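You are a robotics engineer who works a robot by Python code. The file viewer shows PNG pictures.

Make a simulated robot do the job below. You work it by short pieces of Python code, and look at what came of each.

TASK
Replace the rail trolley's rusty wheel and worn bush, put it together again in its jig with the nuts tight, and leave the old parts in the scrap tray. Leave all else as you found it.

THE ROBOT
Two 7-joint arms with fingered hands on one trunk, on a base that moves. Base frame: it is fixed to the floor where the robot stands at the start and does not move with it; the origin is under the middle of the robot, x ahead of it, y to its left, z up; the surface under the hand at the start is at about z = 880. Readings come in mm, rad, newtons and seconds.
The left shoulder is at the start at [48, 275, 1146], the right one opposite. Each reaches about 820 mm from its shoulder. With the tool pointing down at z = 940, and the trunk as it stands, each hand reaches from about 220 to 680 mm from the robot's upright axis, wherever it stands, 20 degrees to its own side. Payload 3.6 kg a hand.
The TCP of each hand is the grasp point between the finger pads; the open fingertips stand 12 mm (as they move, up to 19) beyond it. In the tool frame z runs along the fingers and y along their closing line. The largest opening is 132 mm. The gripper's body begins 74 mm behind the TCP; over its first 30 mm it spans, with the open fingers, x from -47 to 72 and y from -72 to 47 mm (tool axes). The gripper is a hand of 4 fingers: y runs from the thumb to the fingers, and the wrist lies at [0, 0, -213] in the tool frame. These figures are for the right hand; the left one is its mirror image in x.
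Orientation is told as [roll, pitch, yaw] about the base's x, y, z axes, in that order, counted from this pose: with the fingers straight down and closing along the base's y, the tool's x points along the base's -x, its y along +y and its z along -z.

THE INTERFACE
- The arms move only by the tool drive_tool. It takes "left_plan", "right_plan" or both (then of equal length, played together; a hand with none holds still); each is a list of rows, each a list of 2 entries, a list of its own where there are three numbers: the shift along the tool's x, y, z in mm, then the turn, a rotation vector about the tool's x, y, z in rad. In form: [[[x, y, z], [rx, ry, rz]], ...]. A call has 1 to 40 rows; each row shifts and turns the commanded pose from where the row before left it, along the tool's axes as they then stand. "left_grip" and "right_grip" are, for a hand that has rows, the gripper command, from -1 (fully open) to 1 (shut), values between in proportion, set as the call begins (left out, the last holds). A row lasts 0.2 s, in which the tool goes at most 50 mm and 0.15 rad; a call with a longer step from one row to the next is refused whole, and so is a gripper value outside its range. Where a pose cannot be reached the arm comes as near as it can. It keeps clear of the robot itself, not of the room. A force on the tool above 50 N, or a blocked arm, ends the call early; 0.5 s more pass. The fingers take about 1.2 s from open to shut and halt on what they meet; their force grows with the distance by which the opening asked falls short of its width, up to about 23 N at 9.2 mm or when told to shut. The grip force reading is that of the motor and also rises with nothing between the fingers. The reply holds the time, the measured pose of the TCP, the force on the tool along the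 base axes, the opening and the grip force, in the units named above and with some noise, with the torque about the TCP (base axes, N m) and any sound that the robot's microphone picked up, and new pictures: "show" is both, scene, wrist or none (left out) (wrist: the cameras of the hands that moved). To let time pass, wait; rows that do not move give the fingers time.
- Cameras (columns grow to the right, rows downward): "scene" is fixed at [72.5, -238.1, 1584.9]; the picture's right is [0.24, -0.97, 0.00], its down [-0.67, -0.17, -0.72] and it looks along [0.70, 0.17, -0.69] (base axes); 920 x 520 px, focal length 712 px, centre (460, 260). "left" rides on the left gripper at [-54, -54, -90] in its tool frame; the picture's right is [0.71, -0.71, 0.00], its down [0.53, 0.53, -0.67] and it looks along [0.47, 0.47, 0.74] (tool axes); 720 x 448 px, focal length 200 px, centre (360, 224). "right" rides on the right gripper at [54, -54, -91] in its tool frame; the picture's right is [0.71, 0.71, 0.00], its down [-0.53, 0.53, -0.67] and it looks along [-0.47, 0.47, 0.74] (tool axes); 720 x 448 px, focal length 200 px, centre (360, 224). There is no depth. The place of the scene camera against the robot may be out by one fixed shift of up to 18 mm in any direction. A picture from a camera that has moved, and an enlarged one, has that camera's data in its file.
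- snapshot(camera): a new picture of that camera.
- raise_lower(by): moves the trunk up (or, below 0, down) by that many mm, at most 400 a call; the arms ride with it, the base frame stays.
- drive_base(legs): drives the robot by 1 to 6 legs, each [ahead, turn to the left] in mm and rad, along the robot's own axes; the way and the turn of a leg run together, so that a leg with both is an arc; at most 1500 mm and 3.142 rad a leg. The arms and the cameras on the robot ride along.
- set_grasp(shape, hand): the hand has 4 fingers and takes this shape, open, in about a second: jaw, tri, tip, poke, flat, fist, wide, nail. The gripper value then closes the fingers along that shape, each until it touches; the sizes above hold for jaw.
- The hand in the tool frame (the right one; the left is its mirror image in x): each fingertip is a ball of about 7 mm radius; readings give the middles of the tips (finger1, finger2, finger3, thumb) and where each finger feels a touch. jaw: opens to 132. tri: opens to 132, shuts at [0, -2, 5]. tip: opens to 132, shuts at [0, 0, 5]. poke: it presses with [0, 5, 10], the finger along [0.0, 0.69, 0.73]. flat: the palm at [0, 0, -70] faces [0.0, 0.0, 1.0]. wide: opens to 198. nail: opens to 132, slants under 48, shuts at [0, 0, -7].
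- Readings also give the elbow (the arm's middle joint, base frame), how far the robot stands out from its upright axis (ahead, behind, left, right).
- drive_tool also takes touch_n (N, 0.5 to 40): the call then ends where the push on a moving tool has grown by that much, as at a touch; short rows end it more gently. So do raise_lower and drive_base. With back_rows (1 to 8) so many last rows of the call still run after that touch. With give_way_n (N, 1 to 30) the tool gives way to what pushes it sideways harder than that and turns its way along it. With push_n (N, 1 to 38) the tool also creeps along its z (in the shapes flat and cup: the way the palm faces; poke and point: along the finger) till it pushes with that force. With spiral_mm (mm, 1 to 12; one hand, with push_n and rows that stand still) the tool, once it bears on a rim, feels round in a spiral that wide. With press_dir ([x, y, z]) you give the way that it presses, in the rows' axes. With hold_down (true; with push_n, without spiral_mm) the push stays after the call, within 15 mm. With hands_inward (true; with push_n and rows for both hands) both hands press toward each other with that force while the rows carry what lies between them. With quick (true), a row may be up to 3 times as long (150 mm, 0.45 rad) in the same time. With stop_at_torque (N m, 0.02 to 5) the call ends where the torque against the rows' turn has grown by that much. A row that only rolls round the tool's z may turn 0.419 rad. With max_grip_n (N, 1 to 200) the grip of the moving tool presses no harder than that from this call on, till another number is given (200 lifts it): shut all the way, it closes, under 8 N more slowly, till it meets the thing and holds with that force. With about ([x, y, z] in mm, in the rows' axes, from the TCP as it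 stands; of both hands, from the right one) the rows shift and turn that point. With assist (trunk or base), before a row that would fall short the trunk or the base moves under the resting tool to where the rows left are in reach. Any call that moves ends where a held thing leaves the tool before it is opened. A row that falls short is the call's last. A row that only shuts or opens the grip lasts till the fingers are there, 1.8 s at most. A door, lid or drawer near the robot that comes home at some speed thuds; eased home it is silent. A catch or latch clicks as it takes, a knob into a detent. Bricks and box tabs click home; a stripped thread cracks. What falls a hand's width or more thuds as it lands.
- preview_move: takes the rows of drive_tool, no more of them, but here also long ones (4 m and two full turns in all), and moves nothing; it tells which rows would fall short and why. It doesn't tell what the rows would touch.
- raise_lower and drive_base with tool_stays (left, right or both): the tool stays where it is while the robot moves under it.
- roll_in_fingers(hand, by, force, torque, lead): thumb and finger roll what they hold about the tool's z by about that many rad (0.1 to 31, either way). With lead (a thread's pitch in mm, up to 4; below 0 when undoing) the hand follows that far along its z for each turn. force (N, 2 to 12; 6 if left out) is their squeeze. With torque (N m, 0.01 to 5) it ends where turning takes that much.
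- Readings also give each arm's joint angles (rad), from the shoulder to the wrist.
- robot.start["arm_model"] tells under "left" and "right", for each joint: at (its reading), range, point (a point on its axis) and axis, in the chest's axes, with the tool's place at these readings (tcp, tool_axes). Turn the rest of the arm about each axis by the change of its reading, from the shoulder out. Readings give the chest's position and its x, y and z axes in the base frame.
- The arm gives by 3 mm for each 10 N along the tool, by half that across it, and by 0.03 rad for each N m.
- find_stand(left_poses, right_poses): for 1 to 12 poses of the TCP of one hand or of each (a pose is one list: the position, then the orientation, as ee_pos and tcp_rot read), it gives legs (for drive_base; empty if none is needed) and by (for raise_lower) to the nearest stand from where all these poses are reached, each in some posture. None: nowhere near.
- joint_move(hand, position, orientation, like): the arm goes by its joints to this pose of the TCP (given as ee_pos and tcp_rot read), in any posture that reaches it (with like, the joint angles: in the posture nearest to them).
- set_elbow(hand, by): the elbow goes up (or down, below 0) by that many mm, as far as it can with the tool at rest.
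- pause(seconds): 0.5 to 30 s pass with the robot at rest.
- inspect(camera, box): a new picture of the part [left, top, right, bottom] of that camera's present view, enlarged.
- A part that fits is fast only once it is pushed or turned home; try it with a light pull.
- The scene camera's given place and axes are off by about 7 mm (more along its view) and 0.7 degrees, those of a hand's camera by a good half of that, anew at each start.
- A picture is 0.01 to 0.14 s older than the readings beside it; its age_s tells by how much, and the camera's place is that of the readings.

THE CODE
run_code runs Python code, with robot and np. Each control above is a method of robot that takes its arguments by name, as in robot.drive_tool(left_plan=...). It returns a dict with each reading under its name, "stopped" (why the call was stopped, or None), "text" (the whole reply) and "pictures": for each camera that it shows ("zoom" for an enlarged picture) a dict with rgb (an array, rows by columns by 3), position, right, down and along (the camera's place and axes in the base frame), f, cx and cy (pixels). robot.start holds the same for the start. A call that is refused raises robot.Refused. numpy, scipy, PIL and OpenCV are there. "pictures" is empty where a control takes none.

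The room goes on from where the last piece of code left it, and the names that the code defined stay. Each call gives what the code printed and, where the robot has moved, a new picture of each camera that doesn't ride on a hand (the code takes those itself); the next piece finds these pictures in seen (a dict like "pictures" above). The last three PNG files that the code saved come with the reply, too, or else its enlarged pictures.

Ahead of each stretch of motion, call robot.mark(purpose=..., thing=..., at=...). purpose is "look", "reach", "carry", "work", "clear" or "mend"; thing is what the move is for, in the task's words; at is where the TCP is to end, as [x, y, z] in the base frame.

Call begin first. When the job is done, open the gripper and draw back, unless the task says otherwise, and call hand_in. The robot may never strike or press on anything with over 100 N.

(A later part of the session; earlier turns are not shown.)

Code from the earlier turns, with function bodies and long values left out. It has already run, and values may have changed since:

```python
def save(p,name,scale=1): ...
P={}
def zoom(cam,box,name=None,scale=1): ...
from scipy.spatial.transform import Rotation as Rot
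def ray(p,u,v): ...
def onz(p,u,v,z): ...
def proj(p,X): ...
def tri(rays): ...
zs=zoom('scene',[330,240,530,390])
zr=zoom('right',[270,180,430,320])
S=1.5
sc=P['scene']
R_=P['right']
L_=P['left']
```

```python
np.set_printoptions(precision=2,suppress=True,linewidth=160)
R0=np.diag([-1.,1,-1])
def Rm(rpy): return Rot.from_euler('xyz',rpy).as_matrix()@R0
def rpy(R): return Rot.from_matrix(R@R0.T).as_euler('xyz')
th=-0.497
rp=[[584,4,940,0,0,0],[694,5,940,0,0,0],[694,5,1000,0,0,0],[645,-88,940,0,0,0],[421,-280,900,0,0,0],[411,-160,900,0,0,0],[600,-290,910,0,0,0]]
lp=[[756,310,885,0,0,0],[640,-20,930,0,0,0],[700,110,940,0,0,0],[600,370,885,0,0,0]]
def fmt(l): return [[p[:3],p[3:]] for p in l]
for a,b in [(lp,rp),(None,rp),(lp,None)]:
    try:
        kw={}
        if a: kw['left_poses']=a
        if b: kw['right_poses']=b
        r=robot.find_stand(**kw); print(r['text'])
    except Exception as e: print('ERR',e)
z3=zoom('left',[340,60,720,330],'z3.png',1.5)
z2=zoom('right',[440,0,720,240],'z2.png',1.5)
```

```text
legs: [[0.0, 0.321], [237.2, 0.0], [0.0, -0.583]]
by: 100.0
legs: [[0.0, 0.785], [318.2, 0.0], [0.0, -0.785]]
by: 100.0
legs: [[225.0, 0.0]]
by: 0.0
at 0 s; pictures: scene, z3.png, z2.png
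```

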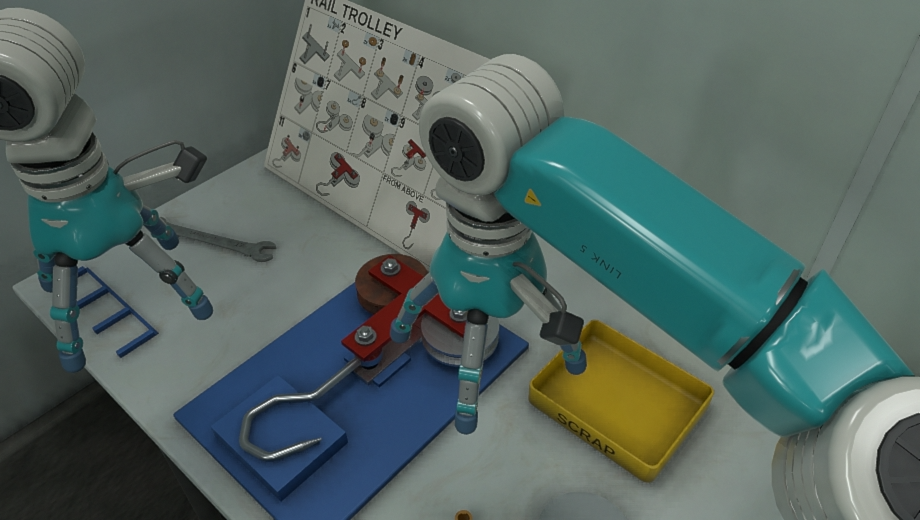

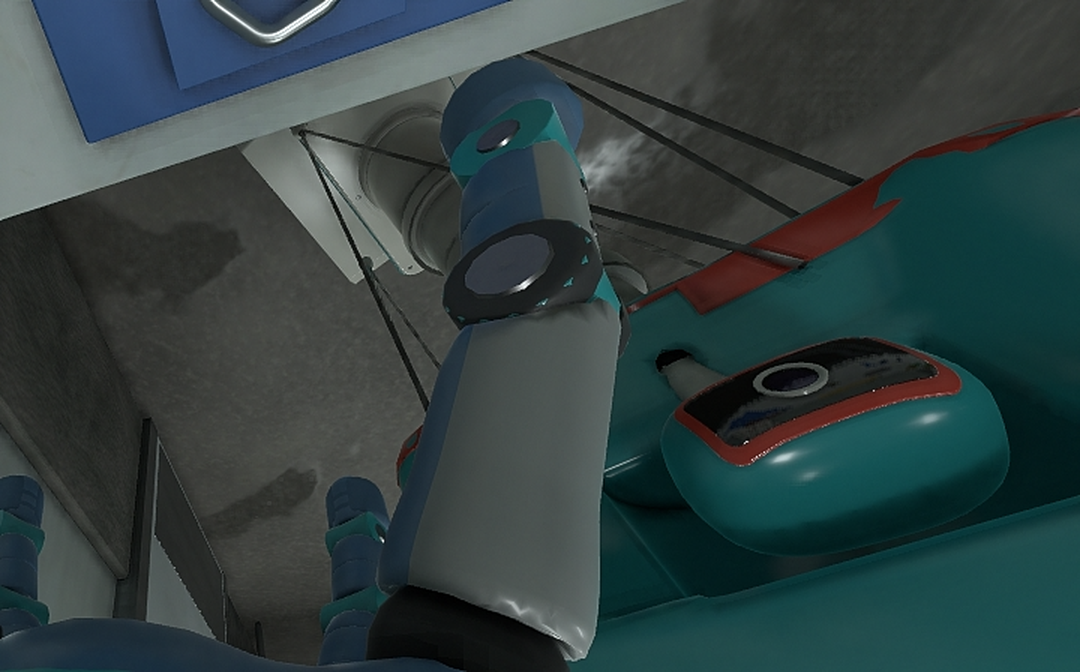

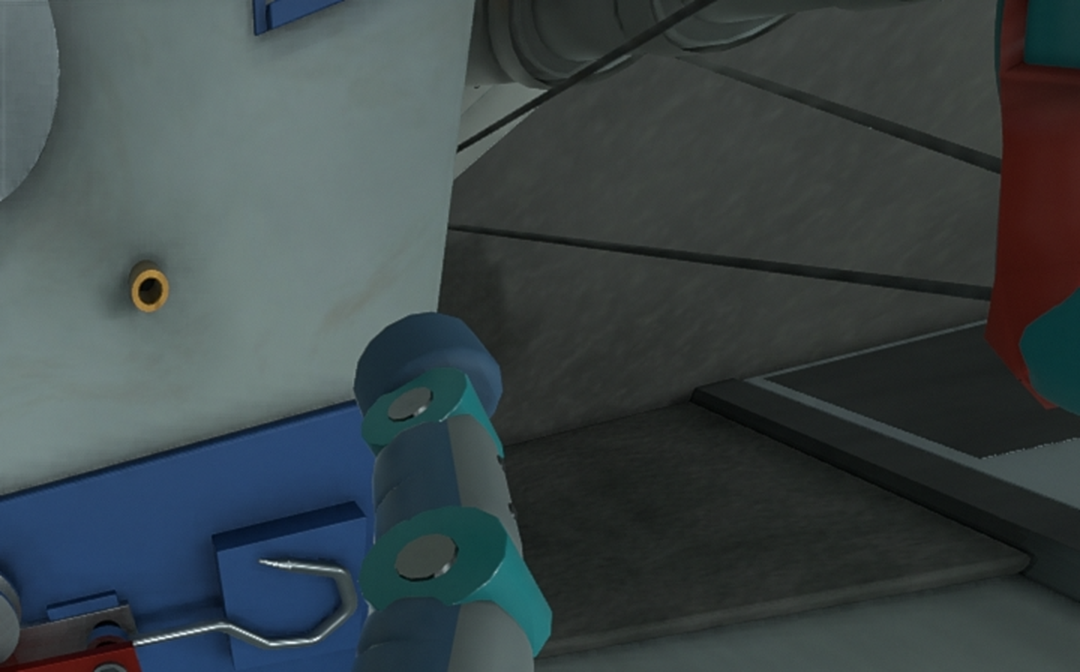

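```python
from scipy.optimize import least_squares
AM=robot.start['arm_model']
def fk(hand,q,all=False):
    m=AM[hand]; R=np.eye(3); t=np.zeros(3); pts=[]
    for i in range(7):
        a=np.array(m['axis'][i]);a=a/np.linalg.norm(a);p=np.array(m['point'][i])
        pts.append(R@p+t)
        Ri=Rot.from_rotvec(a*(q[i]-m['at'][i])).as_matrix()
        t=R@(p-Ri@p)+t; R=R@Ri
    X=R@np.array(m['tcp'])+t; Rt=R@np.array(m['tool_axes']).T
    return (X,Rt,pts) if all else (X,Rt)
def ik(hand,X,Rt,chest,q0=None,wq=2.):
    cp,cR=chest
    Xc=cR.T@(np.array(X)-cp); Rc=cR.T@Rt
    m=AM[hand]; lo,hi=np.array(m['range']).T
    q0=np.array(m['at']) if q0 is None else np.array(q0)
    def f(q):
        x,r=fk(hand,q)
        return np.r_[x-Xc,200*Rot.from_matrix(r@Rc.T).as_rotvec(),wq*0.1*(q-q0)[:6]]
    s=least_squares(f,np.clip(q0,lo+.03,hi-.03),bounds=(lo+.02,hi-.02))
    return s.x,np.linalg.norm(s.fun[:6]),np.min(np.minimum(s.x-lo,hi-s.x)[:6])
def Rz(a): return Rot.from_euler('z',a).as_matrix()
cR0=np.array(robot.start['chest axes']).T; cp0=np.array(robot.start['chest position'])
print(fk('right',AM['right']['at'])[0], cR0@fk('right',AM['right']['at'])[0]+cp0)
U=np.array([np.cos(th),np.sin(th),0]);W=np.array([-np.sin(th),np.cos(th),0])
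def T(u,w,z): return U*u+W*w+np.array([0,0,z])
def chest_at(u,w,h,dz=0): return (T(u,w,dz)+Rz(h)@cp0,Rz(h)@cR0)
keys={'right':dict(hook=(512,282,945),rusty=(608,335,945),rustyhi=(608,335,1010),good=(609,230,945),wheel=(504,-45,900),bush=(438,55,900),scrap=(680,40,920)),
      'left':dict(span=(516,633,885),plate=(570,282,935),platehi=(570,282,1000),spH=(480,390,945),spR=(560,450,945),spG=(520,320,945))}
for (u,w,h,dz) in [(0,282,th,0),(60,260,th,0),(80,240,th,0),(80,240,th,100),(100,200,th+.1,50),(120,150,th+.25,50)]:
    ch=chest_at(u,w,h,dz); print('stand',u,w,round(h,2),dz)
    for hand in keys:
        out=[]
        for k,v in keys[hand].items():
            q,e,m=ik(hand,T(*v),Rz(h+(0.8 if hand=='right' else 0))@R0,ch)
            out.append(f"{k}:{e:.0f}/{m:.2f}/el{q[3]:.2f}/w{q[5]:.2f}")
        print('  ',hand,*out)
```

```text
[ 439.2 -175.1   32.7] [ 448.72 -175.   1138.35]
stand 0 282 -0.5 0
   right hook:0/0.49/el1.12/w1.52 rusty:32/0.16/el0.19/w1.44 rustyhi:35/0.16/el0.19/w1.52 good:1/0.16/el0.20/w1.56 wheel:0/0.60/el1.60/w1.40 bush:0/0.59/el1.91/w1.42 scrap:21/0.16/el0.19/w1.45
   left span:0/0.55/el1.52/w1.46 plate:0/0.44/el0.60/w1.56 platehi:0/0.34/el0.54/w1.66 spH:0/0.40/el1.58/w1.61 spR:0/0.41/el1.23/w1.60 spG:0/0.42/el1.20/w1.59
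stand 60 260 -0.5 0
   right hook:0/0.50/el1.37/w1.51 rusty:5/0.16/el0.19/w1.53 rustyhi:8/0.16/el0.19/w1.62 good:0/0.48/el0.97/w1.53 wheel:0/0.62/el1.90/w1.38 bush:0/0.37/el2.14/w1.43 scrap:0/0.51/el0.81/w1.50
   left span:0/0.60/el1.79/w1.40 plate:0/0.43/el1.21/w1.57 platehi:0/0.34/el1.18/w1.67 spH:0/0.39/el1.88/w1.61 spR:0/0.41/el1.60/w1.60 spG:0/0.40/el1.57/w1.60
stand 80 240 -0.5 0
   right hook:0/0.50/el1.39/w1.51 rusty:2/0.16/el0.19/w1.54 rustyhi:6/0.16/el0.19/w1.63 good:0/0.49/el1.04/w1.52 wheel:0/0.53/el1.99/w1.39 bush:0/0.31/el2.20/w1.44 scrap:0/0.52/el0.98/w1.49
   left span:0/0.64/el1.85/w1.37 plate:0/0.43/el1.38/w1.58 platehi:0/0.33/el1.35/w1.67 spH:0/0.39/el1.99/w1.61 spR:0/0.41/el1.71/w1.60 spG:0/0.40/el1.71/w1.61
stand 80 240 -0.5 100
   right hook:0/0.63/el1.35/w1.38 rusty:7/0.14/el0.19/w1.38 rustyhi:3/0.16/el0.19/w1.49 good:0/0.63/el0.99/w1.38 wheel:0/0.61/el1.90/w1.23 bush:0/0.40/el2.11/w1.32 scrap:0/0.67/el0.88/w1.34
   left span:0/0.76/el1.76/w1.20 plate:0/0.57/el1.32/w1.44 platehi:0/0.48/el1.37/w1.53 spH:0/0.53/el1.96/w1.47 spR:0/0.57/el1.68/w1.44 spG:0/0.54/el1.67/w1.47
stand 100 200 -0.4 50
   right hook:0/0.57/el1.45/w1.44 rusty:0/0.33/el0.55/w1.47 rustyhi:0/0.38/el0.56/w1.56 good:0/0.56/el1.20/w1.45 wheel:0/0.37/el2.15/w1.29 bush:0/0.22/el2.29/w1.40 scrap:0/0.61/el1.26/w1.40
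   left span:0/0.70/el1.73/w1.30 plate:0/0.50/el1.42/w1.51 platehi:0/0.40/el1.43/w1.60 spH:0/0.46/el2.00/w1.54 spR:0/0.49/el1.69/w1.52 spG:0/0.47/el1.74/w1.54
stand 120 150 -0.25 50
   right hook:0/0.57/el1.51/w1.44 rusty:0/0.47/el0.77/w1.46 rustyhi:0/0.46/el0.77/w1.55 good:0/0.56/el1.36/w1.44 wheel:0/0.16/el2.35/w1.28 bush:0/0.11/el2.41/w1.42 scrap:0/0.63/el1.54/w1.38
   left span:0/0.65/el1.53/w1.35 plate:0/0.50/el1.40/w1.51 platehi:0/0.41/el1.41/w1.60 spH:0/0.46/el1.95/w1.54 spR:0/0.48/el1.58/w1.52 spG:0/0.47/el1.71/w1.54
at 0 s; pictures: none, as the robot has not moved
```

```python
M=np.diag([1.,-1,1])
def mir(r): return (M@(r[0]-[-1.7,-1.5,0])+[-1.7,-1.5,0],M@r[1])
a=ray(z3,805/1.5,265/1.5); b=ray(z3,797/1.5,213/1.5)
print('torso front strut',tri([a,mir(b)]))
a=ray(z3,302/1.5,131/1.5)
for z in (0,50,100,200,300,400): print(z,onz(z3,302/1.5,131/1.5,z),onz(z3,368/1.5,262/1.5,z),onz(z3,358/1.5,282/1.5,z))
# struts as planes: left-front strut seen by left cam, and its mirror (right-front strut) seen by left cam, and by right cam
def plane(p,a,b):
    o,d1=ray(p,*a);_,d2=ray(p,*b); n=np.cross(d1,d2); return o,n/np.linalg.norm(n)
def line_at(pl1,pl2,z):
    A=np.array([pl1[1][:2],pl2[1][:2]]); b=np.array([pl1[1]@pl1[0]-pl1[1][2]*z,pl2[1]@pl2[0]-pl2[1][2]*z]); return np.linalg.solve(A,b)
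pA=plane(z3,(302/1.5,131/1.5),(805/1.5,265/1.5))
pB=plane(z3,(575/1.5,85/1.5),(797/1.5,213/1.5))
pC=plane(z3,(530/1.5,52/1.5),(862/1.5,182/1.5))
pD=plane(z3,(302/1.5,131/1.5),(428/1.5,405/1.5))
pE=plane(z2,(450/1.5,228/1.5),(990/1.5,293/1.5))
pF=plane(z2,(458/1.5,150/1.5),(712/1.5,0/1.5))
for z in (300,600,800,860,900,1000):
    print(z,'A/mirB',line_at(pA,mir(pB),z),'D/mirC',line_at(pD,mir(pC),z),'A/E',line_at(pA,pE,z),'B/F',line_at(pB,pF,z))
for (u,w,h,dz) in [(100,300,th,0),(100,330,th,0),(80,330,th,0),(80,330,th+.1,0),(100,280,th+.15,0),(60,330,th+.15,0),(100,250,th+.25,0)]:
    ch=chest_at(u,w,h,dz); print('stand',u,w,round(h,2),dz)
    for hand in keys:
        out=[]
        for k,v in keys[hand].items():
            q,e,m=ik(hand,T(*v),Rz(h+(0.8 if hand=='right' else 0))@R0,ch)
            out.append(f"{k}:{e:.0f}/{m:.2f}/el{q[3]:.2f}")
        print('  ',hand,*out)
```

```text
torso front strut (array([ 302.6 ,    2.12, 1081.45]), [7.5311865545677446, 7.53118655456774])
0 [101.9  102.13   0.  ] [-273.58  163.08   -0.  ] [-305.15  212.87    0.  ]
50 [117.45 101.66  50.  ] [-242.8   160.14   50.  ] [-273.09  207.91   50.  ]
100 [133.01 101.19 100.  ] [-212.03  157.19  100.  ] [-241.04  202.95  100.  ]
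200 [164.11 100.24 200.  ] [-150.48  151.31  200.  ] [-176.93  193.03  200.  ]
300 [195.22  99.3  300.  ] [-88.94 145.43 300.  ] [-112.83  183.11  300.  ]
400 [226.33  98.36 400.  ] [-27.39 139.54 400.  ] [-48.72 173.19 400.  ]
300 A/mirB [226.42 118.85] D/mirC [252.3   88.09] A/E [195.62  99.55] B/F [519.23   6.91]
600 A/mirB [254.26  74.99] D/mirC [166.55 120.44] A/E [213.73  49.6 ] B/F [352.88 -34.63]
800 A/mirB [272.81  45.76] D/mirC [109.39 142.  ] A/E [225.8  16.3] B/F [241.98 -62.31]
860 A/mirB [278.38  36.99] D/mirC [ 92.24 148.47] A/E [229.42   6.31] B/F [208.71 -70.62]
900 A/mirB [282.09  31.14] D/mirC [ 80.81 152.79] A/E [231.83  -0.35] B/F [186.53 -76.16]
1000 A/mirB [291.37  16.52] D/mirC [ 52.23 163.57] A/E [237.87 -17.  ] B/F [131.08 -90.  ]
stand 100 300 -0.5 0
   right hook:0/0.50/el1.67 rusty:0/0.49/el1.00 rustyhi:0/0.39/el0.95 good:0/0.49/el1.35 wheel:0/0.47/el2.04 bush:0/0.19/el2.32 scrap:0/0.53/el1.17
   left span:0/0.52/el1.99 plate:0/0.43/el1.29 platehi:0/0.34/el1.27 spH:0/0.39/el1.97 spR:0/0.40/el1.74 spG:0/0.40/el1.64
stand 100 330 -0.5 0
   right hook:0/0.49/el1.75 rusty:0/0.49/el1.12 rustyhi:0/0.39/el1.08 good:0/0.49/el1.42 wheel:0/0.50/el2.01 bush:0/0.18/el2.33 scrap:0/0.53/el1.17
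   left span:0/0.51/el2.01 plate:0/0.44/el1.17 platehi:0/0.35/el1.15 spH:0/0.39/el1.90 spR:0/0.40/el1.69 spG:0/0.41/el1.55
stand 80 330 -0.5 0
   right hook:0/0.49/el1.67 rusty:0/0.48/el0.99 rustyhi:0/0.39/el0.94 good:0/0.49/el1.31 wheel:0/0.58/el1.93 bush:0/0.26/el2.25 scrap:0/0.52/el1.02
   left span:0/0.56/el1.92 plate:0/0.44/el1.05 platehi:0/0.35/el1.02 spH:0/0.39/el1.82 spR:0/0.40/el1.60 spG:0/0.41/el1.46
stand 80 330 -0.4 0
   right hook:0/0.49/el1.79 rusty:0/0.49/el1.19 rustyhi:0/0.39/el1.15 good:0/0.49/el1.47 wheel:0/0.48/el2.04 bush:0/0.16/el2.36 scrap:0/0.54/el1.22
   left span:0/0.52/el1.80 plate:0/0.42/el0.83 platehi:0/0.36/el0.79 spH:0/0.40/el1.70 spR:0/0.41/el1.46 spG:0/0.43/el1.32
stand 100 280 -0.35 0
   right hook:0/0.49/el1.80 rusty:0/0.49/el1.20 rustyhi:0/0.39/el1.17 good:0/0.49/el1.53 wheel:0/0.30/el2.21 bush:0/0.05/el2.47 scrap:0/0.55/el1.43
   left span:0/0.54/el1.80 plate:0/0.45/el1.11 platehi:0/0.36/el1.08 spH:0/0.39/el1.84 spR:0/0.40/el1.56 spG:0/0.42/el1.50
stand 60 330 -0.35 0
   right hook:0/0.49/el1.78 rusty:0/0.49/el1.17 rustyhi:0/0.38/el1.13 good:0/0.49/el1.44 wheel:0/0.51/el2.01 bush:0/0.18/el2.33 scrap:0/0.54/el1.18
   left span:0/0.51/el1.64 plate:0/0.19/el0.36 platehi:1/0.16/el0.19 spH:0/0.41/el1.55 spR:0/0.42/el1.26 spG:0/0.43/el1.13
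stand 100 250 -0.25 0
   right hook:0/0.49/el1.82 rusty:0/0.49/el1.25 rustyhi:0/0.39/el1.22 good:0/0.49/el1.60 wheel:0/0.19/el2.32 bush:5/0.02/el2.49 scrap:0/0.57/el1.56
   left span:0/0.52/el1.64 plate:0/0.45/el1.04 platehi:0/0.36/el1.00 spH:0/0.40/el1.77 spR:0/0.41/el1.45 spG:0/0.42/el1.44
at 0 s; pictures: none, as the robot has not moved
```

```python
import cv2
def virt(p,look,up=(0,0,1),f=500,size=(1000,800)):
    a=np.array(look,float);a/=np.linalg.norm(a);r=np.cross(a,up);r/=np.linalg.norm(r);d=np.cross(a,r)
    Wd,H=size
    K=np.array([[p['f'],0,p['cx']],[0,p['f'],p['cy']],[0,0,1]]);Rc=np.array([p['right'],p['down'],p['along']])
    xs,ys=np.meshgrid(np.arange(Wd)-Wd/2,np.arange(H)-H/2)
    D=a[None,None]*f+xs[...,None]*r+ys[...,None]*d
    q=D@Rc.T@K.T
    ok=q[...,2]>1e-3
    mx=np.where(ok,q[...,0]/q[...,2],-9).astype(np.float32);my=np.where(ok,q[...,1]/q[...,2],-9).astype(np.float32)
    img=cv2.remap(np.asarray(p['rgb']).astype(np.uint8),mx,my,cv2.INTER_CUBIC)
    return dict(rgb=img,position=p['position'],right=r,down=d,along=a,f=f,cx=Wd/2,cy=H/2)
def gam(p,g=0.7):
    q=dict(p);q['rgb']=(255*(np.asarray(p['rgb'])/255.)**g).astype(np.uint8);return q
vl=virt(L_,[-1,-.15,-.6],f=450,size=(1100,1000)); save(gam(vl),'vl.png')
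vr=virt(R_,[-.6,.6,-.8],f=450,size=(1100,1000)); save(gam(vr),'vr.png')
```

```text
at 0 s; pictures: vl.png, vr.png
```

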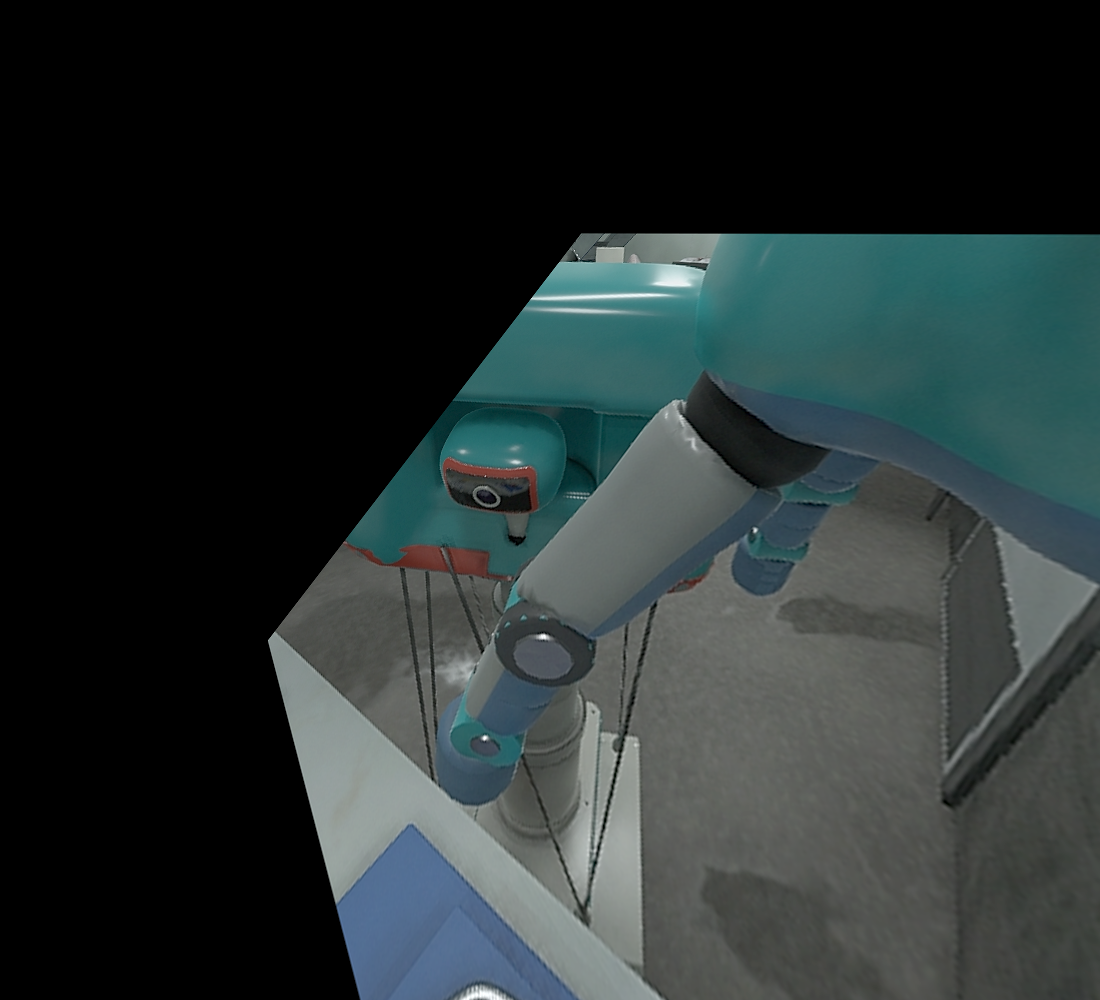

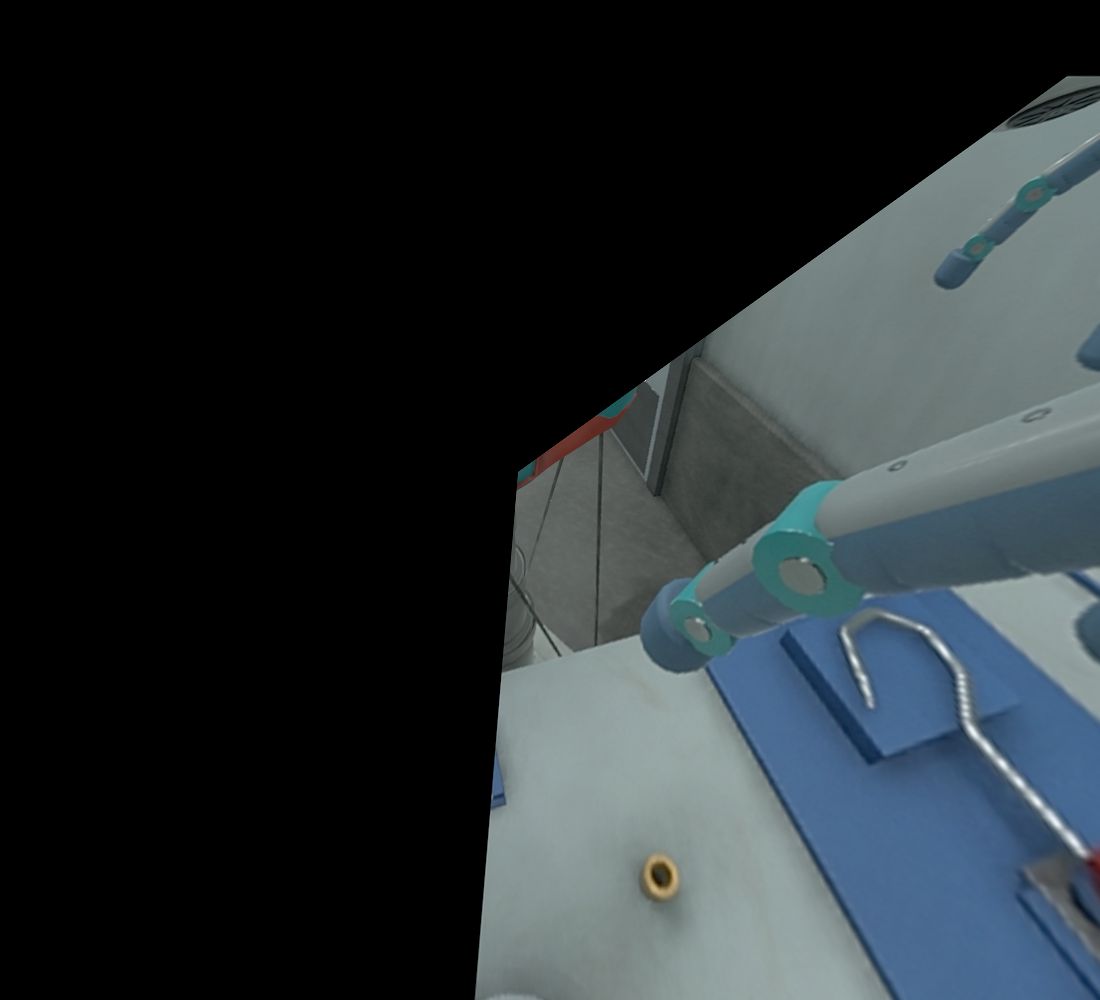

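```python
for z in (75,300,600,800,860,900,1000):
    print(z,'A/F',line_at(pA,pF,z),'D/E',line_at(pD,pE,z),'D/mirC',line_at(pD,mir(pC),z),'D/mirB',line_at(pD,mir(pB),z))
print([ (z,onz(z3,805/1.5,265/1.5,z)) for z in (850,900,950,1000,1050)])
print([ (z,onz(z3,428/1.5,405/1.5,z)) for z in (850,900,950,1000,1050)])
print([ (z,onz(z3,400/1.5,470/1.5,z)) for z in (850,900,950,1000,1050)])
print([ (z,onz(z2,990/1.5,293/1.5,z)) for z in (850,900,950,1000,1050)])
print([ (z,onz(z2,1050/1.5,405/1.5,z)) for z in (850,900,950,1000,1050)])
print(tri([ray(z3,400/1.5,470/1.5),ray(z2,1040/1.5,400/1.5)]))
```

```text
75 A/F [214.   157.04] D/E [228.21  81.19] D/mirC [316.61  63.83] D/mirB [477.24  32.27]
300 A/F [192.19  97.4 ] D/E [195.95  99.16] D/mirC [252.3   88.09] D/mirB [331.97  72.44]
600 A/F [163.1   17.89] D/E [152.95 123.11] D/mirC [166.55 120.44] D/mirB [138.28 125.99]
800 A/F [143.71 -35.12] D/E [124.28 139.08] D/mirC [109.39 142.  ] D/mirB [  9.16 161.69]
860 A/F [137.89 -51.02] D/E [115.68 143.87] D/mirC [ 92.24 148.47] D/mirB [-29.58 172.4 ]
900 A/F [134.02 -61.63] D/E [109.94 147.06] D/mirC [ 80.81 152.79] D/mirB [-55.4  179.54]
1000 A/F [124.32 -88.13] D/E [ 95.61 155.05] D/mirC [ 52.23 163.57] D/mirB [-119.97  197.4 ]
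[(850, array([  -6.77, -139.62,  850.  ])), (900, array([  57.42, -109.61,  900.  ])), (950, array([121.62, -79.61, 950.  ])), (1000, array([ 185.81,  -49.61, 1000.  ])), (1050, array([ 250.01,  -19.61, 1050.  ]))]
[(850, array([ 68.55, 152.61, 850.  ])), (900, array([122.93, 144.51, 900.  ])), (950, array([177.3 , 136.41, 950.  ])), (1000, array([ 231.67,  128.32, 1000.  ])), (1050, array([ 286.05,  120.22, 1050.  ]))]
[(850, array([ -2.85, 223.49, 850.  ])), (900, array([ 60.83, 206.15, 900.  ])), (950, array([124.52, 188.81, 950.  ])), (1000, array([ 188.2 ,  171.47, 1000.  ])), (1050, array([ 251.88,  154.13, 1050.  ]))]
[(850, array([ 66.56, 204.21, 850.  ])), (900, array([110.39, 146.53, 900.  ])), (950, array([154.21,  88.85, 950.  ])), (1000, array([ 198.04,   31.16, 1000.  ])), (1050, array([ 241.87,  -26.52, 1050.  ]))]
[(850, array([ 34.12, 328.85, 850.  ])), (900, array([ 82.27, 254.58, 900.  ])), (950, array([130.42, 180.3 , 950.  ])), (1000, array([ 178.56,  106.03, 1000.  ])), (1050, array([ 226.71,   31.75, 1050.  ]))]
(array([121.54, 189.58, 942.52]), [4.105643410491071, 4.105643410491137])
at 0 s; pictures: none, as the robot has not moved
```

```python
def UW(X): return np.array([X@U,X@W,X[2]])
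for uv in [(950,803),(957,900),(962,990),(943,580)]: print('wall floor L',UW(onz(vl,*uv,0)))
for uv in [(657,495),(700,555)]: print('wall floor R',UW(onz(vr,*uv,0)))
for uv in [(330,374),(510,318),(1000,152),(1438,20),(0,80)]: print('edge L',UW(onz(L_,uv[0]/2,uv[1]/2,880)))
for uv in [(1003,0),(982,220),(612,487),(710,635),(830,624),(0,115),(400,455)]: print('edge R',UW(onz(R_,uv[0]/2,uv[1]/2,880)))
print('card top right',[UW(onz(R_,392/2,748/2,z)) for z in (1050,1100,1150)])
print('jig L',[UW(onz(L_,a/2,b/2,888)) for a,b in [(645,234),(990,117),(552,0)]])
print('jig R',[UW(onz(R_,a/2,b/2,888)) for a,b in [(561,385),(920,290)]])
```

```text
wall floor L [-689.07  762.88    0.  ]
wall floor L [-457.13  773.27    0.  ]
wall floor L [-293.38  778.26    0.  ]
wall floor L [-1736.65   747.01     0.  ]
wall floor R [-694.92  777.51    0.  ]
wall floor R [-369.02  782.33    0.  ]
edge L [289.5  750.79 880.  ]
edge L [288.42 539.47 880.  ]
edge L [294.99 128.7  880.  ]
edge L [ 290.13 -115.48  880.  ]
edge L [520.36 757.08 880.  ]
edge R [288.68  -2.9  880.  ]
edge R [285.25 116.25 880.  ]
edge R [694.48 308.17 880.  ]
edge R [705.26 755.02 880.  ]
edge R [471.86 774.78 880.  ]
edge R [ 917.34 -136.09  880.  ]
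edge R [907.41 187.07 880.  ]
card top right [array([1259.38,  654.03, 1050.  ]), array([1030.95,  464.2 , 1100.  ]), array([ 802.53,  274.36, 1150.  ])]
jig L [array([319.33, 390.87, 888.  ]), array([319.43, 142.28, 888.  ]), array([448.02, 392.86, 888.  ])]
jig R [array([669.6 , 151.74, 888.  ]), array([332.01, 154.83, 888.  ])]
at 0 s; pictures: none, as the robot has not moved
```

```python
def sim_legs(legs,x=0,y=0,h=0):
    for a,t in legs:
        c=a if abs(t)<1e-6 else 2*a/t*np.sin(t/2)
        x+=c*np.cos(h+t/2);y+=c*np.sin(h+t/2);h+=t
    return np.array([x,y,h])
for (u,w,h,dz) in [(100,165,th+.27,0),(100,180,th+.24,0),(105,190,th+.22,0)]:
    ch=chest_at(u,w,h,dz); print('stand',u,w,round(h,2),dz)
    for hand in keys:
        out=[]
        for k,v in keys[hand].items():
            q,e,m=ik(hand,T(*v),Rz(h+(0.8 if hand=='right' else 0))@R0,ch)
            el=ch[1]@fk(hand,q,True)[2][3]+ch[0]
            out.append(f"{k}:{e:.0f}/{m:.2f}/el{q[3]:.2f}/ew{el@W:.0f}/j7 {q[6]:.1f}")
        print('  ',hand,*out)
r=robot.preview_move(left_plan=[[[-100,100,100],[0,0,0]]]); print(r['text']); print(r.keys())
```

```text
stand 100 165 -0.23 0
   right hook:0/0.50/el1.54/ew-7/j7 2.2 rusty:0/0.48/el0.81/ew71/j7 1.7 rustyhi:0/0.38/el0.76/ew76/j7 1.7 good:0/0.49/el1.36/ew-48/j7 1.9 wheel:0/0.17/el2.34/ew-316/j7 1.9 bush:0/0.08/el2.44/ew-225/j7 2.4 scrap:0/0.55/el1.51/ew-196/j7 1.6
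   left span:0/0.54/el1.47/ew711/j7 -0.9 plate:0/0.44/el1.24/ew501/j7 -0.3 platehi:0/0.34/el1.21/ew498/j7 -0.4 spH:0/0.39/el1.83/ew633/j7 -0.2 spR:0/0.41/el1.45/ew625/j7 -0.6 spG:0/0.41/el1.58/ew563/j7 -0.2
stand 100 180 -0.26 0
   right hook:0/0.50/el1.56/ew-7/j7 2.2 rusty:0/0.48/el0.85/ew72/j7 1.8 rustyhi:0/0.38/el0.80/ew76/j7 1.7 good:0/0.49/el1.37/ew-46/j7 1.9 wheel:0/0.20/el2.32/ew-311/j7 1.9 bush:0/0.08/el2.43/ew-227/j7 2.4 scrap:0/0.54/el1.48/ew-189/j7 1.5
   left span:0/0.55/el1.55/ew728/j7 -0.9 plate:0/0.44/el1.25/ew509/j7 -0.3 platehi:0/0.34/el1.23/ew506/j7 -0.3 spH:0/0.39/el1.86/ew641/j7 -0.2 spR:0/0.40/el1.50/ew637/j7 -0.5 spG:0/0.40/el1.60/ew570/j7 -0.2
stand 105 190 -0.28 0
   right hook:0/0.50/el1.59/ew-7/j7 2.2 rusty:0/0.48/el0.90/ew70/j7 1.8 rustyhi:0/0.38/el0.85/ew73/j7 1.8 good:0/0.49/el1.40/ew-46/j7 1.9 wheel:0/0.19/el2.32/ew-309/j7 1.9 bush:0/0.06/el2.45/ew-228/j7 2.4 scrap:0/0.54/el1.49/ew-187/j7 1.6
   left span:0/0.56/el1.62/ew742/j7 -0.9 plate:0/0.43/el1.29/ew517/j7 -0.3 platehi:0/0.34/el1.27/ew514/j7 -0.3 spH:0/0.39/el1.90/ew648/j7 -0.1 spR:0/0.40/el1.55/ew649/j7 -0.5 spG:0/0.40/el1.63/ew577/j7 -0.2
every row is in reach
left fingertips at the last pose, as now bent (base frame): [[604.0, 246.0, 1039.0], [531.0, 319.0, 1039.0], [458.0, 246.0, 1039.0], [531.0, 173.0, 1039.0]]
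dict_keys(['stopped', 'text', 'every row is in reach', 'left fingertips at the last pose, as now bent (base frame)', 'pictures'])
at 0 s; pictures: scene
```

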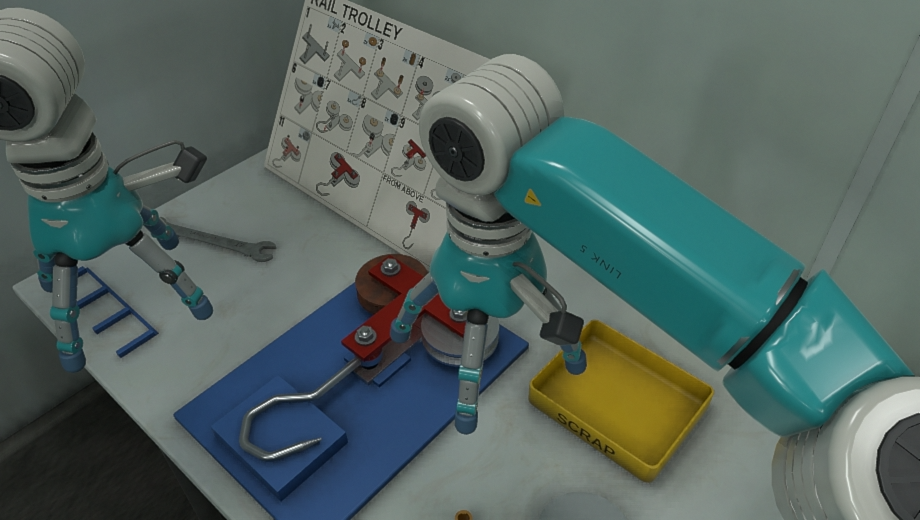

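```python
import time,pickle
BASE={'left':(720,448),'right':(720,448),'scene':(920,520)}
def hires(cam,k=3,box=None):
    Wd,H=BASE[cam]; b0=robot.snapshot(camera=cam)['pictures'][cam]
    x0,y0,x1,y1=box if box else (0,0,Wd,H)
    tw,thh=Wd//k,H//k
    f=b0['f']*k; out=np.zeros((int((y1-y0)*k),int((x1-x0)*k),3),np.uint8)
    cx=(b0['cx']-x0)*k; cy=(b0['cy']-y0)*k
    acc=[b0]
    xs=np.linspace(x0,max(x0,x1-tw),int(np.ceil((x1-x0)/(tw-4)))) if x1-x0>tw else [min(x0,Wd-tw)]
    ys=np.linspace(y0,max(y0,y1-thh),int(np.ceil((y1-y0)/(thh-4)))) if y1-y0>thh else [min(y0,H-thh)]
    for y in ys:
        for x in xs:
            z=robot.inspect(camera=cam,box=[int(x),int(y),int(x)+tw,int(y)+thh])['pictures']['zoom']; acc.append(z)
            s=f/z['f']
            # continuous pixel coords: pixel i covers [i,i+1)
            A=np.array([[s,0,cx-s*z['cx']+0.5*s-0.5],[0,s,cy-s*z['cy']+0.5*s-0.5]])
            im=cv2.warpAffine(np.asarray(z['rgb']).astype(np.uint8),A,out.shape[1::-1],flags=cv2.INTER_CUBIC,borderMode=cv2.BORDER_REPLICATE)
            m=cv2.warpAffine(np.ones(z['rgb'].shape[:2],np.uint8),A,out.shape[1::-1],flags=cv2.INTER_NEAREST)>0
            out[m]=im[m]
    p=dict(rgb=out,f=f,cx=cx,cy=cy,cam=cam)
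    for key in ('position','right','down','along'): p[key]=np.mean([np.array(a[key],float) for a in acc],0)
    p['spread']=np.std([np.array(a['position'],float) for a in acc],0)
    return p
t=time.time()
V={}
V['L0']=hires('left',3);V['R0']=hires('right',3);V['S0']=hires('scene',3)
print(time.time()-t,V['L0']['spread'],V['R0']['spread'])
z=zoom('right',[270,180,430,320]);print({k:v for k,v in z.items() if k!='rgb'})
r=robot.snapshot(camera='right');print(r.keys(),r['text'])
save(V['R0'],'r.png',0.7)
```

```text
42.141003370285034 [0. 0. 0.] [0. 0. 0.]
{'position': array([ 395.8, -229.1, 1225.6]), 'right': array([-0.71,  0.71,  0.  ]), 'down': array([0.53, 0.53, 0.67]), 'along': array([ 0.47,  0.47, -0.75]), 'f': 641.8, 'cx': 392.0, 'cy': 140.8, 'age_s': 0.14}
dict_keys(['stopped', 'text', 'taken', 'pictures']) taken
at 0 s; pictures: r.png
```

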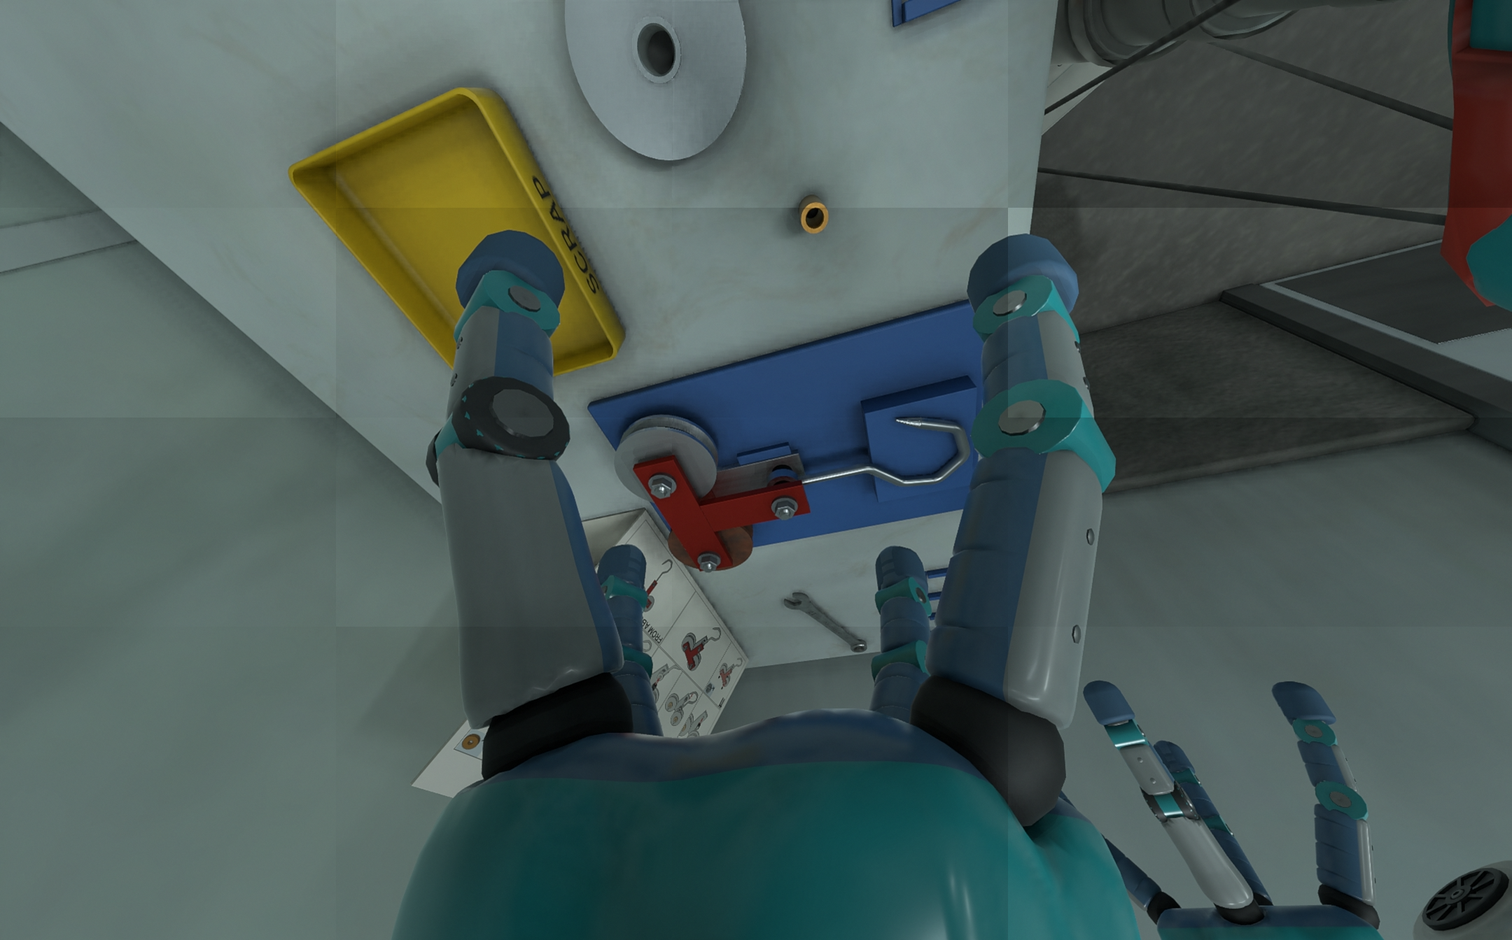

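```python
ST=dict(robot.start)
LOG=[]
def upd(r,show=True,hands=('left','right')):
    global last
    last=r
    for k,v in r.items():
        if k not in('pictures','text'): ST[k]=v
    LOG.append({k:v for k,v in r.items() if k!='pictures'})
    if show:
        known=('time_s','stands out','chest','trunk','robot x')
        for line in r['text'].split('\n'):
            if line.startswith(known): continue
            if (line.startswith('left_') and 'left' not in hands) or (line.startswith('right_') and 'right' not in hands): continue
            print(line)
    return r
goal=np.r_[T(95,160,0)[:2],th+.26]
f=lambda x:(sim_legs([[25,x[0]],[x[1],0],[25,x[2]]],-1.7,-1.5,.002)-goal)*[1,1,100]
x=least_squares(f,[.6,140,-.8]).x; legs=[[25,float(x[0])],[float(x[1]),0],[25,float(x[2])]]; print(legs)
end=np.r_[goal[:2],0]+Rz(goal[2])@np.array([452,-173,1136])
robot.mark(purpose='reach',thing="rail trolley's nuts",at=[float(v) for v in end])
r=robot.drive_base(legs=legs); upd(r,False); print(r['text'])
```

```text
[[25, 0.6333227420634203], [142.14576380051085, 0], [25, -0.8723227420634203]]
time_s: 5.6
left_ee_pos: [625.2, 153.9, 1140.7]
left_tcp_rot: [0.001, 0.002, -0.236]
left_force: [1.6, -0.3, -0.6]
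left_moment: [0.03, 0.01, -0.02]
left_grip_width: 131.8
left_finger_force: 0.0
left_shape: jaw
left_fingertips: [[-73.3, -0.1, 5.3], [-0.2, 72.7, 5.1], [73.3, -0.5, 5.5], [0.0, -73.3, 4.4]]
left_joint angles: [1.785, 0.853, -1.016, 1.621, -1.23, 1.918, -0.318]
left_elbow: [575.4, 420.3, 1248.3]
right_ee_pos: [569.4, -161.4, 1135.8]
right_tcp_rot: [0.0, 0.004, -0.236]
right_force: [-0.5, 0.8, -0.4]
right_moment: [0.04, 0.0, 0.01]
right_grip_width: 132.0
right_finger_force: 0.1
right_shape: jaw
right_fingertips: [[71.7, -0.1, 4.8], [0.3, 72.3, 4.5], [-71.8, -0.1, 5.3], [0.6, -72.4, 5.0]]
right_joint angles: [1.845, 0.951, -1.175, 1.595, -1.185, 1.833, 2.686]
right_elbow: [368.4, -357.7, 1264.1]
trunk travel left (down, up): [-400.0, 276.0]
robot x, y, heading: [171.7, 116.2, -0.234]
stands out: [532.0, 260.0, 459.0, 477.0]
chest position: [181.2, 114.2, 1123.0]
chest axes: [[0.9716, -0.2335, -0.0396], [0.2337, 0.9723, 0.0], [0.0385, -0.0093, 0.9992]]
at 6 s; pictures: scene
```

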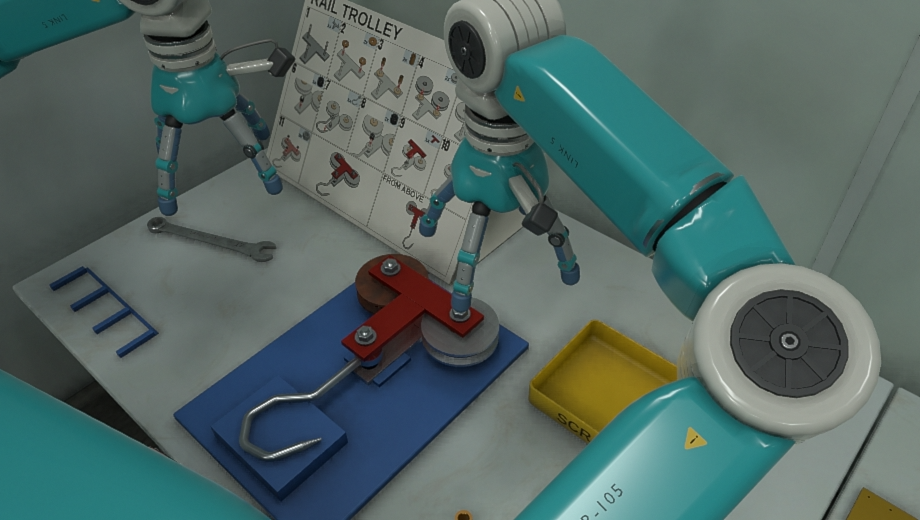

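```python
V['L1']=hires('left',3);V['R1']=hires('right',3);V['S1']=hires('scene',4,box=(0,160,720,520))
save(V['L1'],'l.png',0.7);save(V['R1'],'r.png',0.7);save(V['S1'],'s.png',0.55)
```

```text
at 6 s; pictures: l.png, r.png, s.png
```

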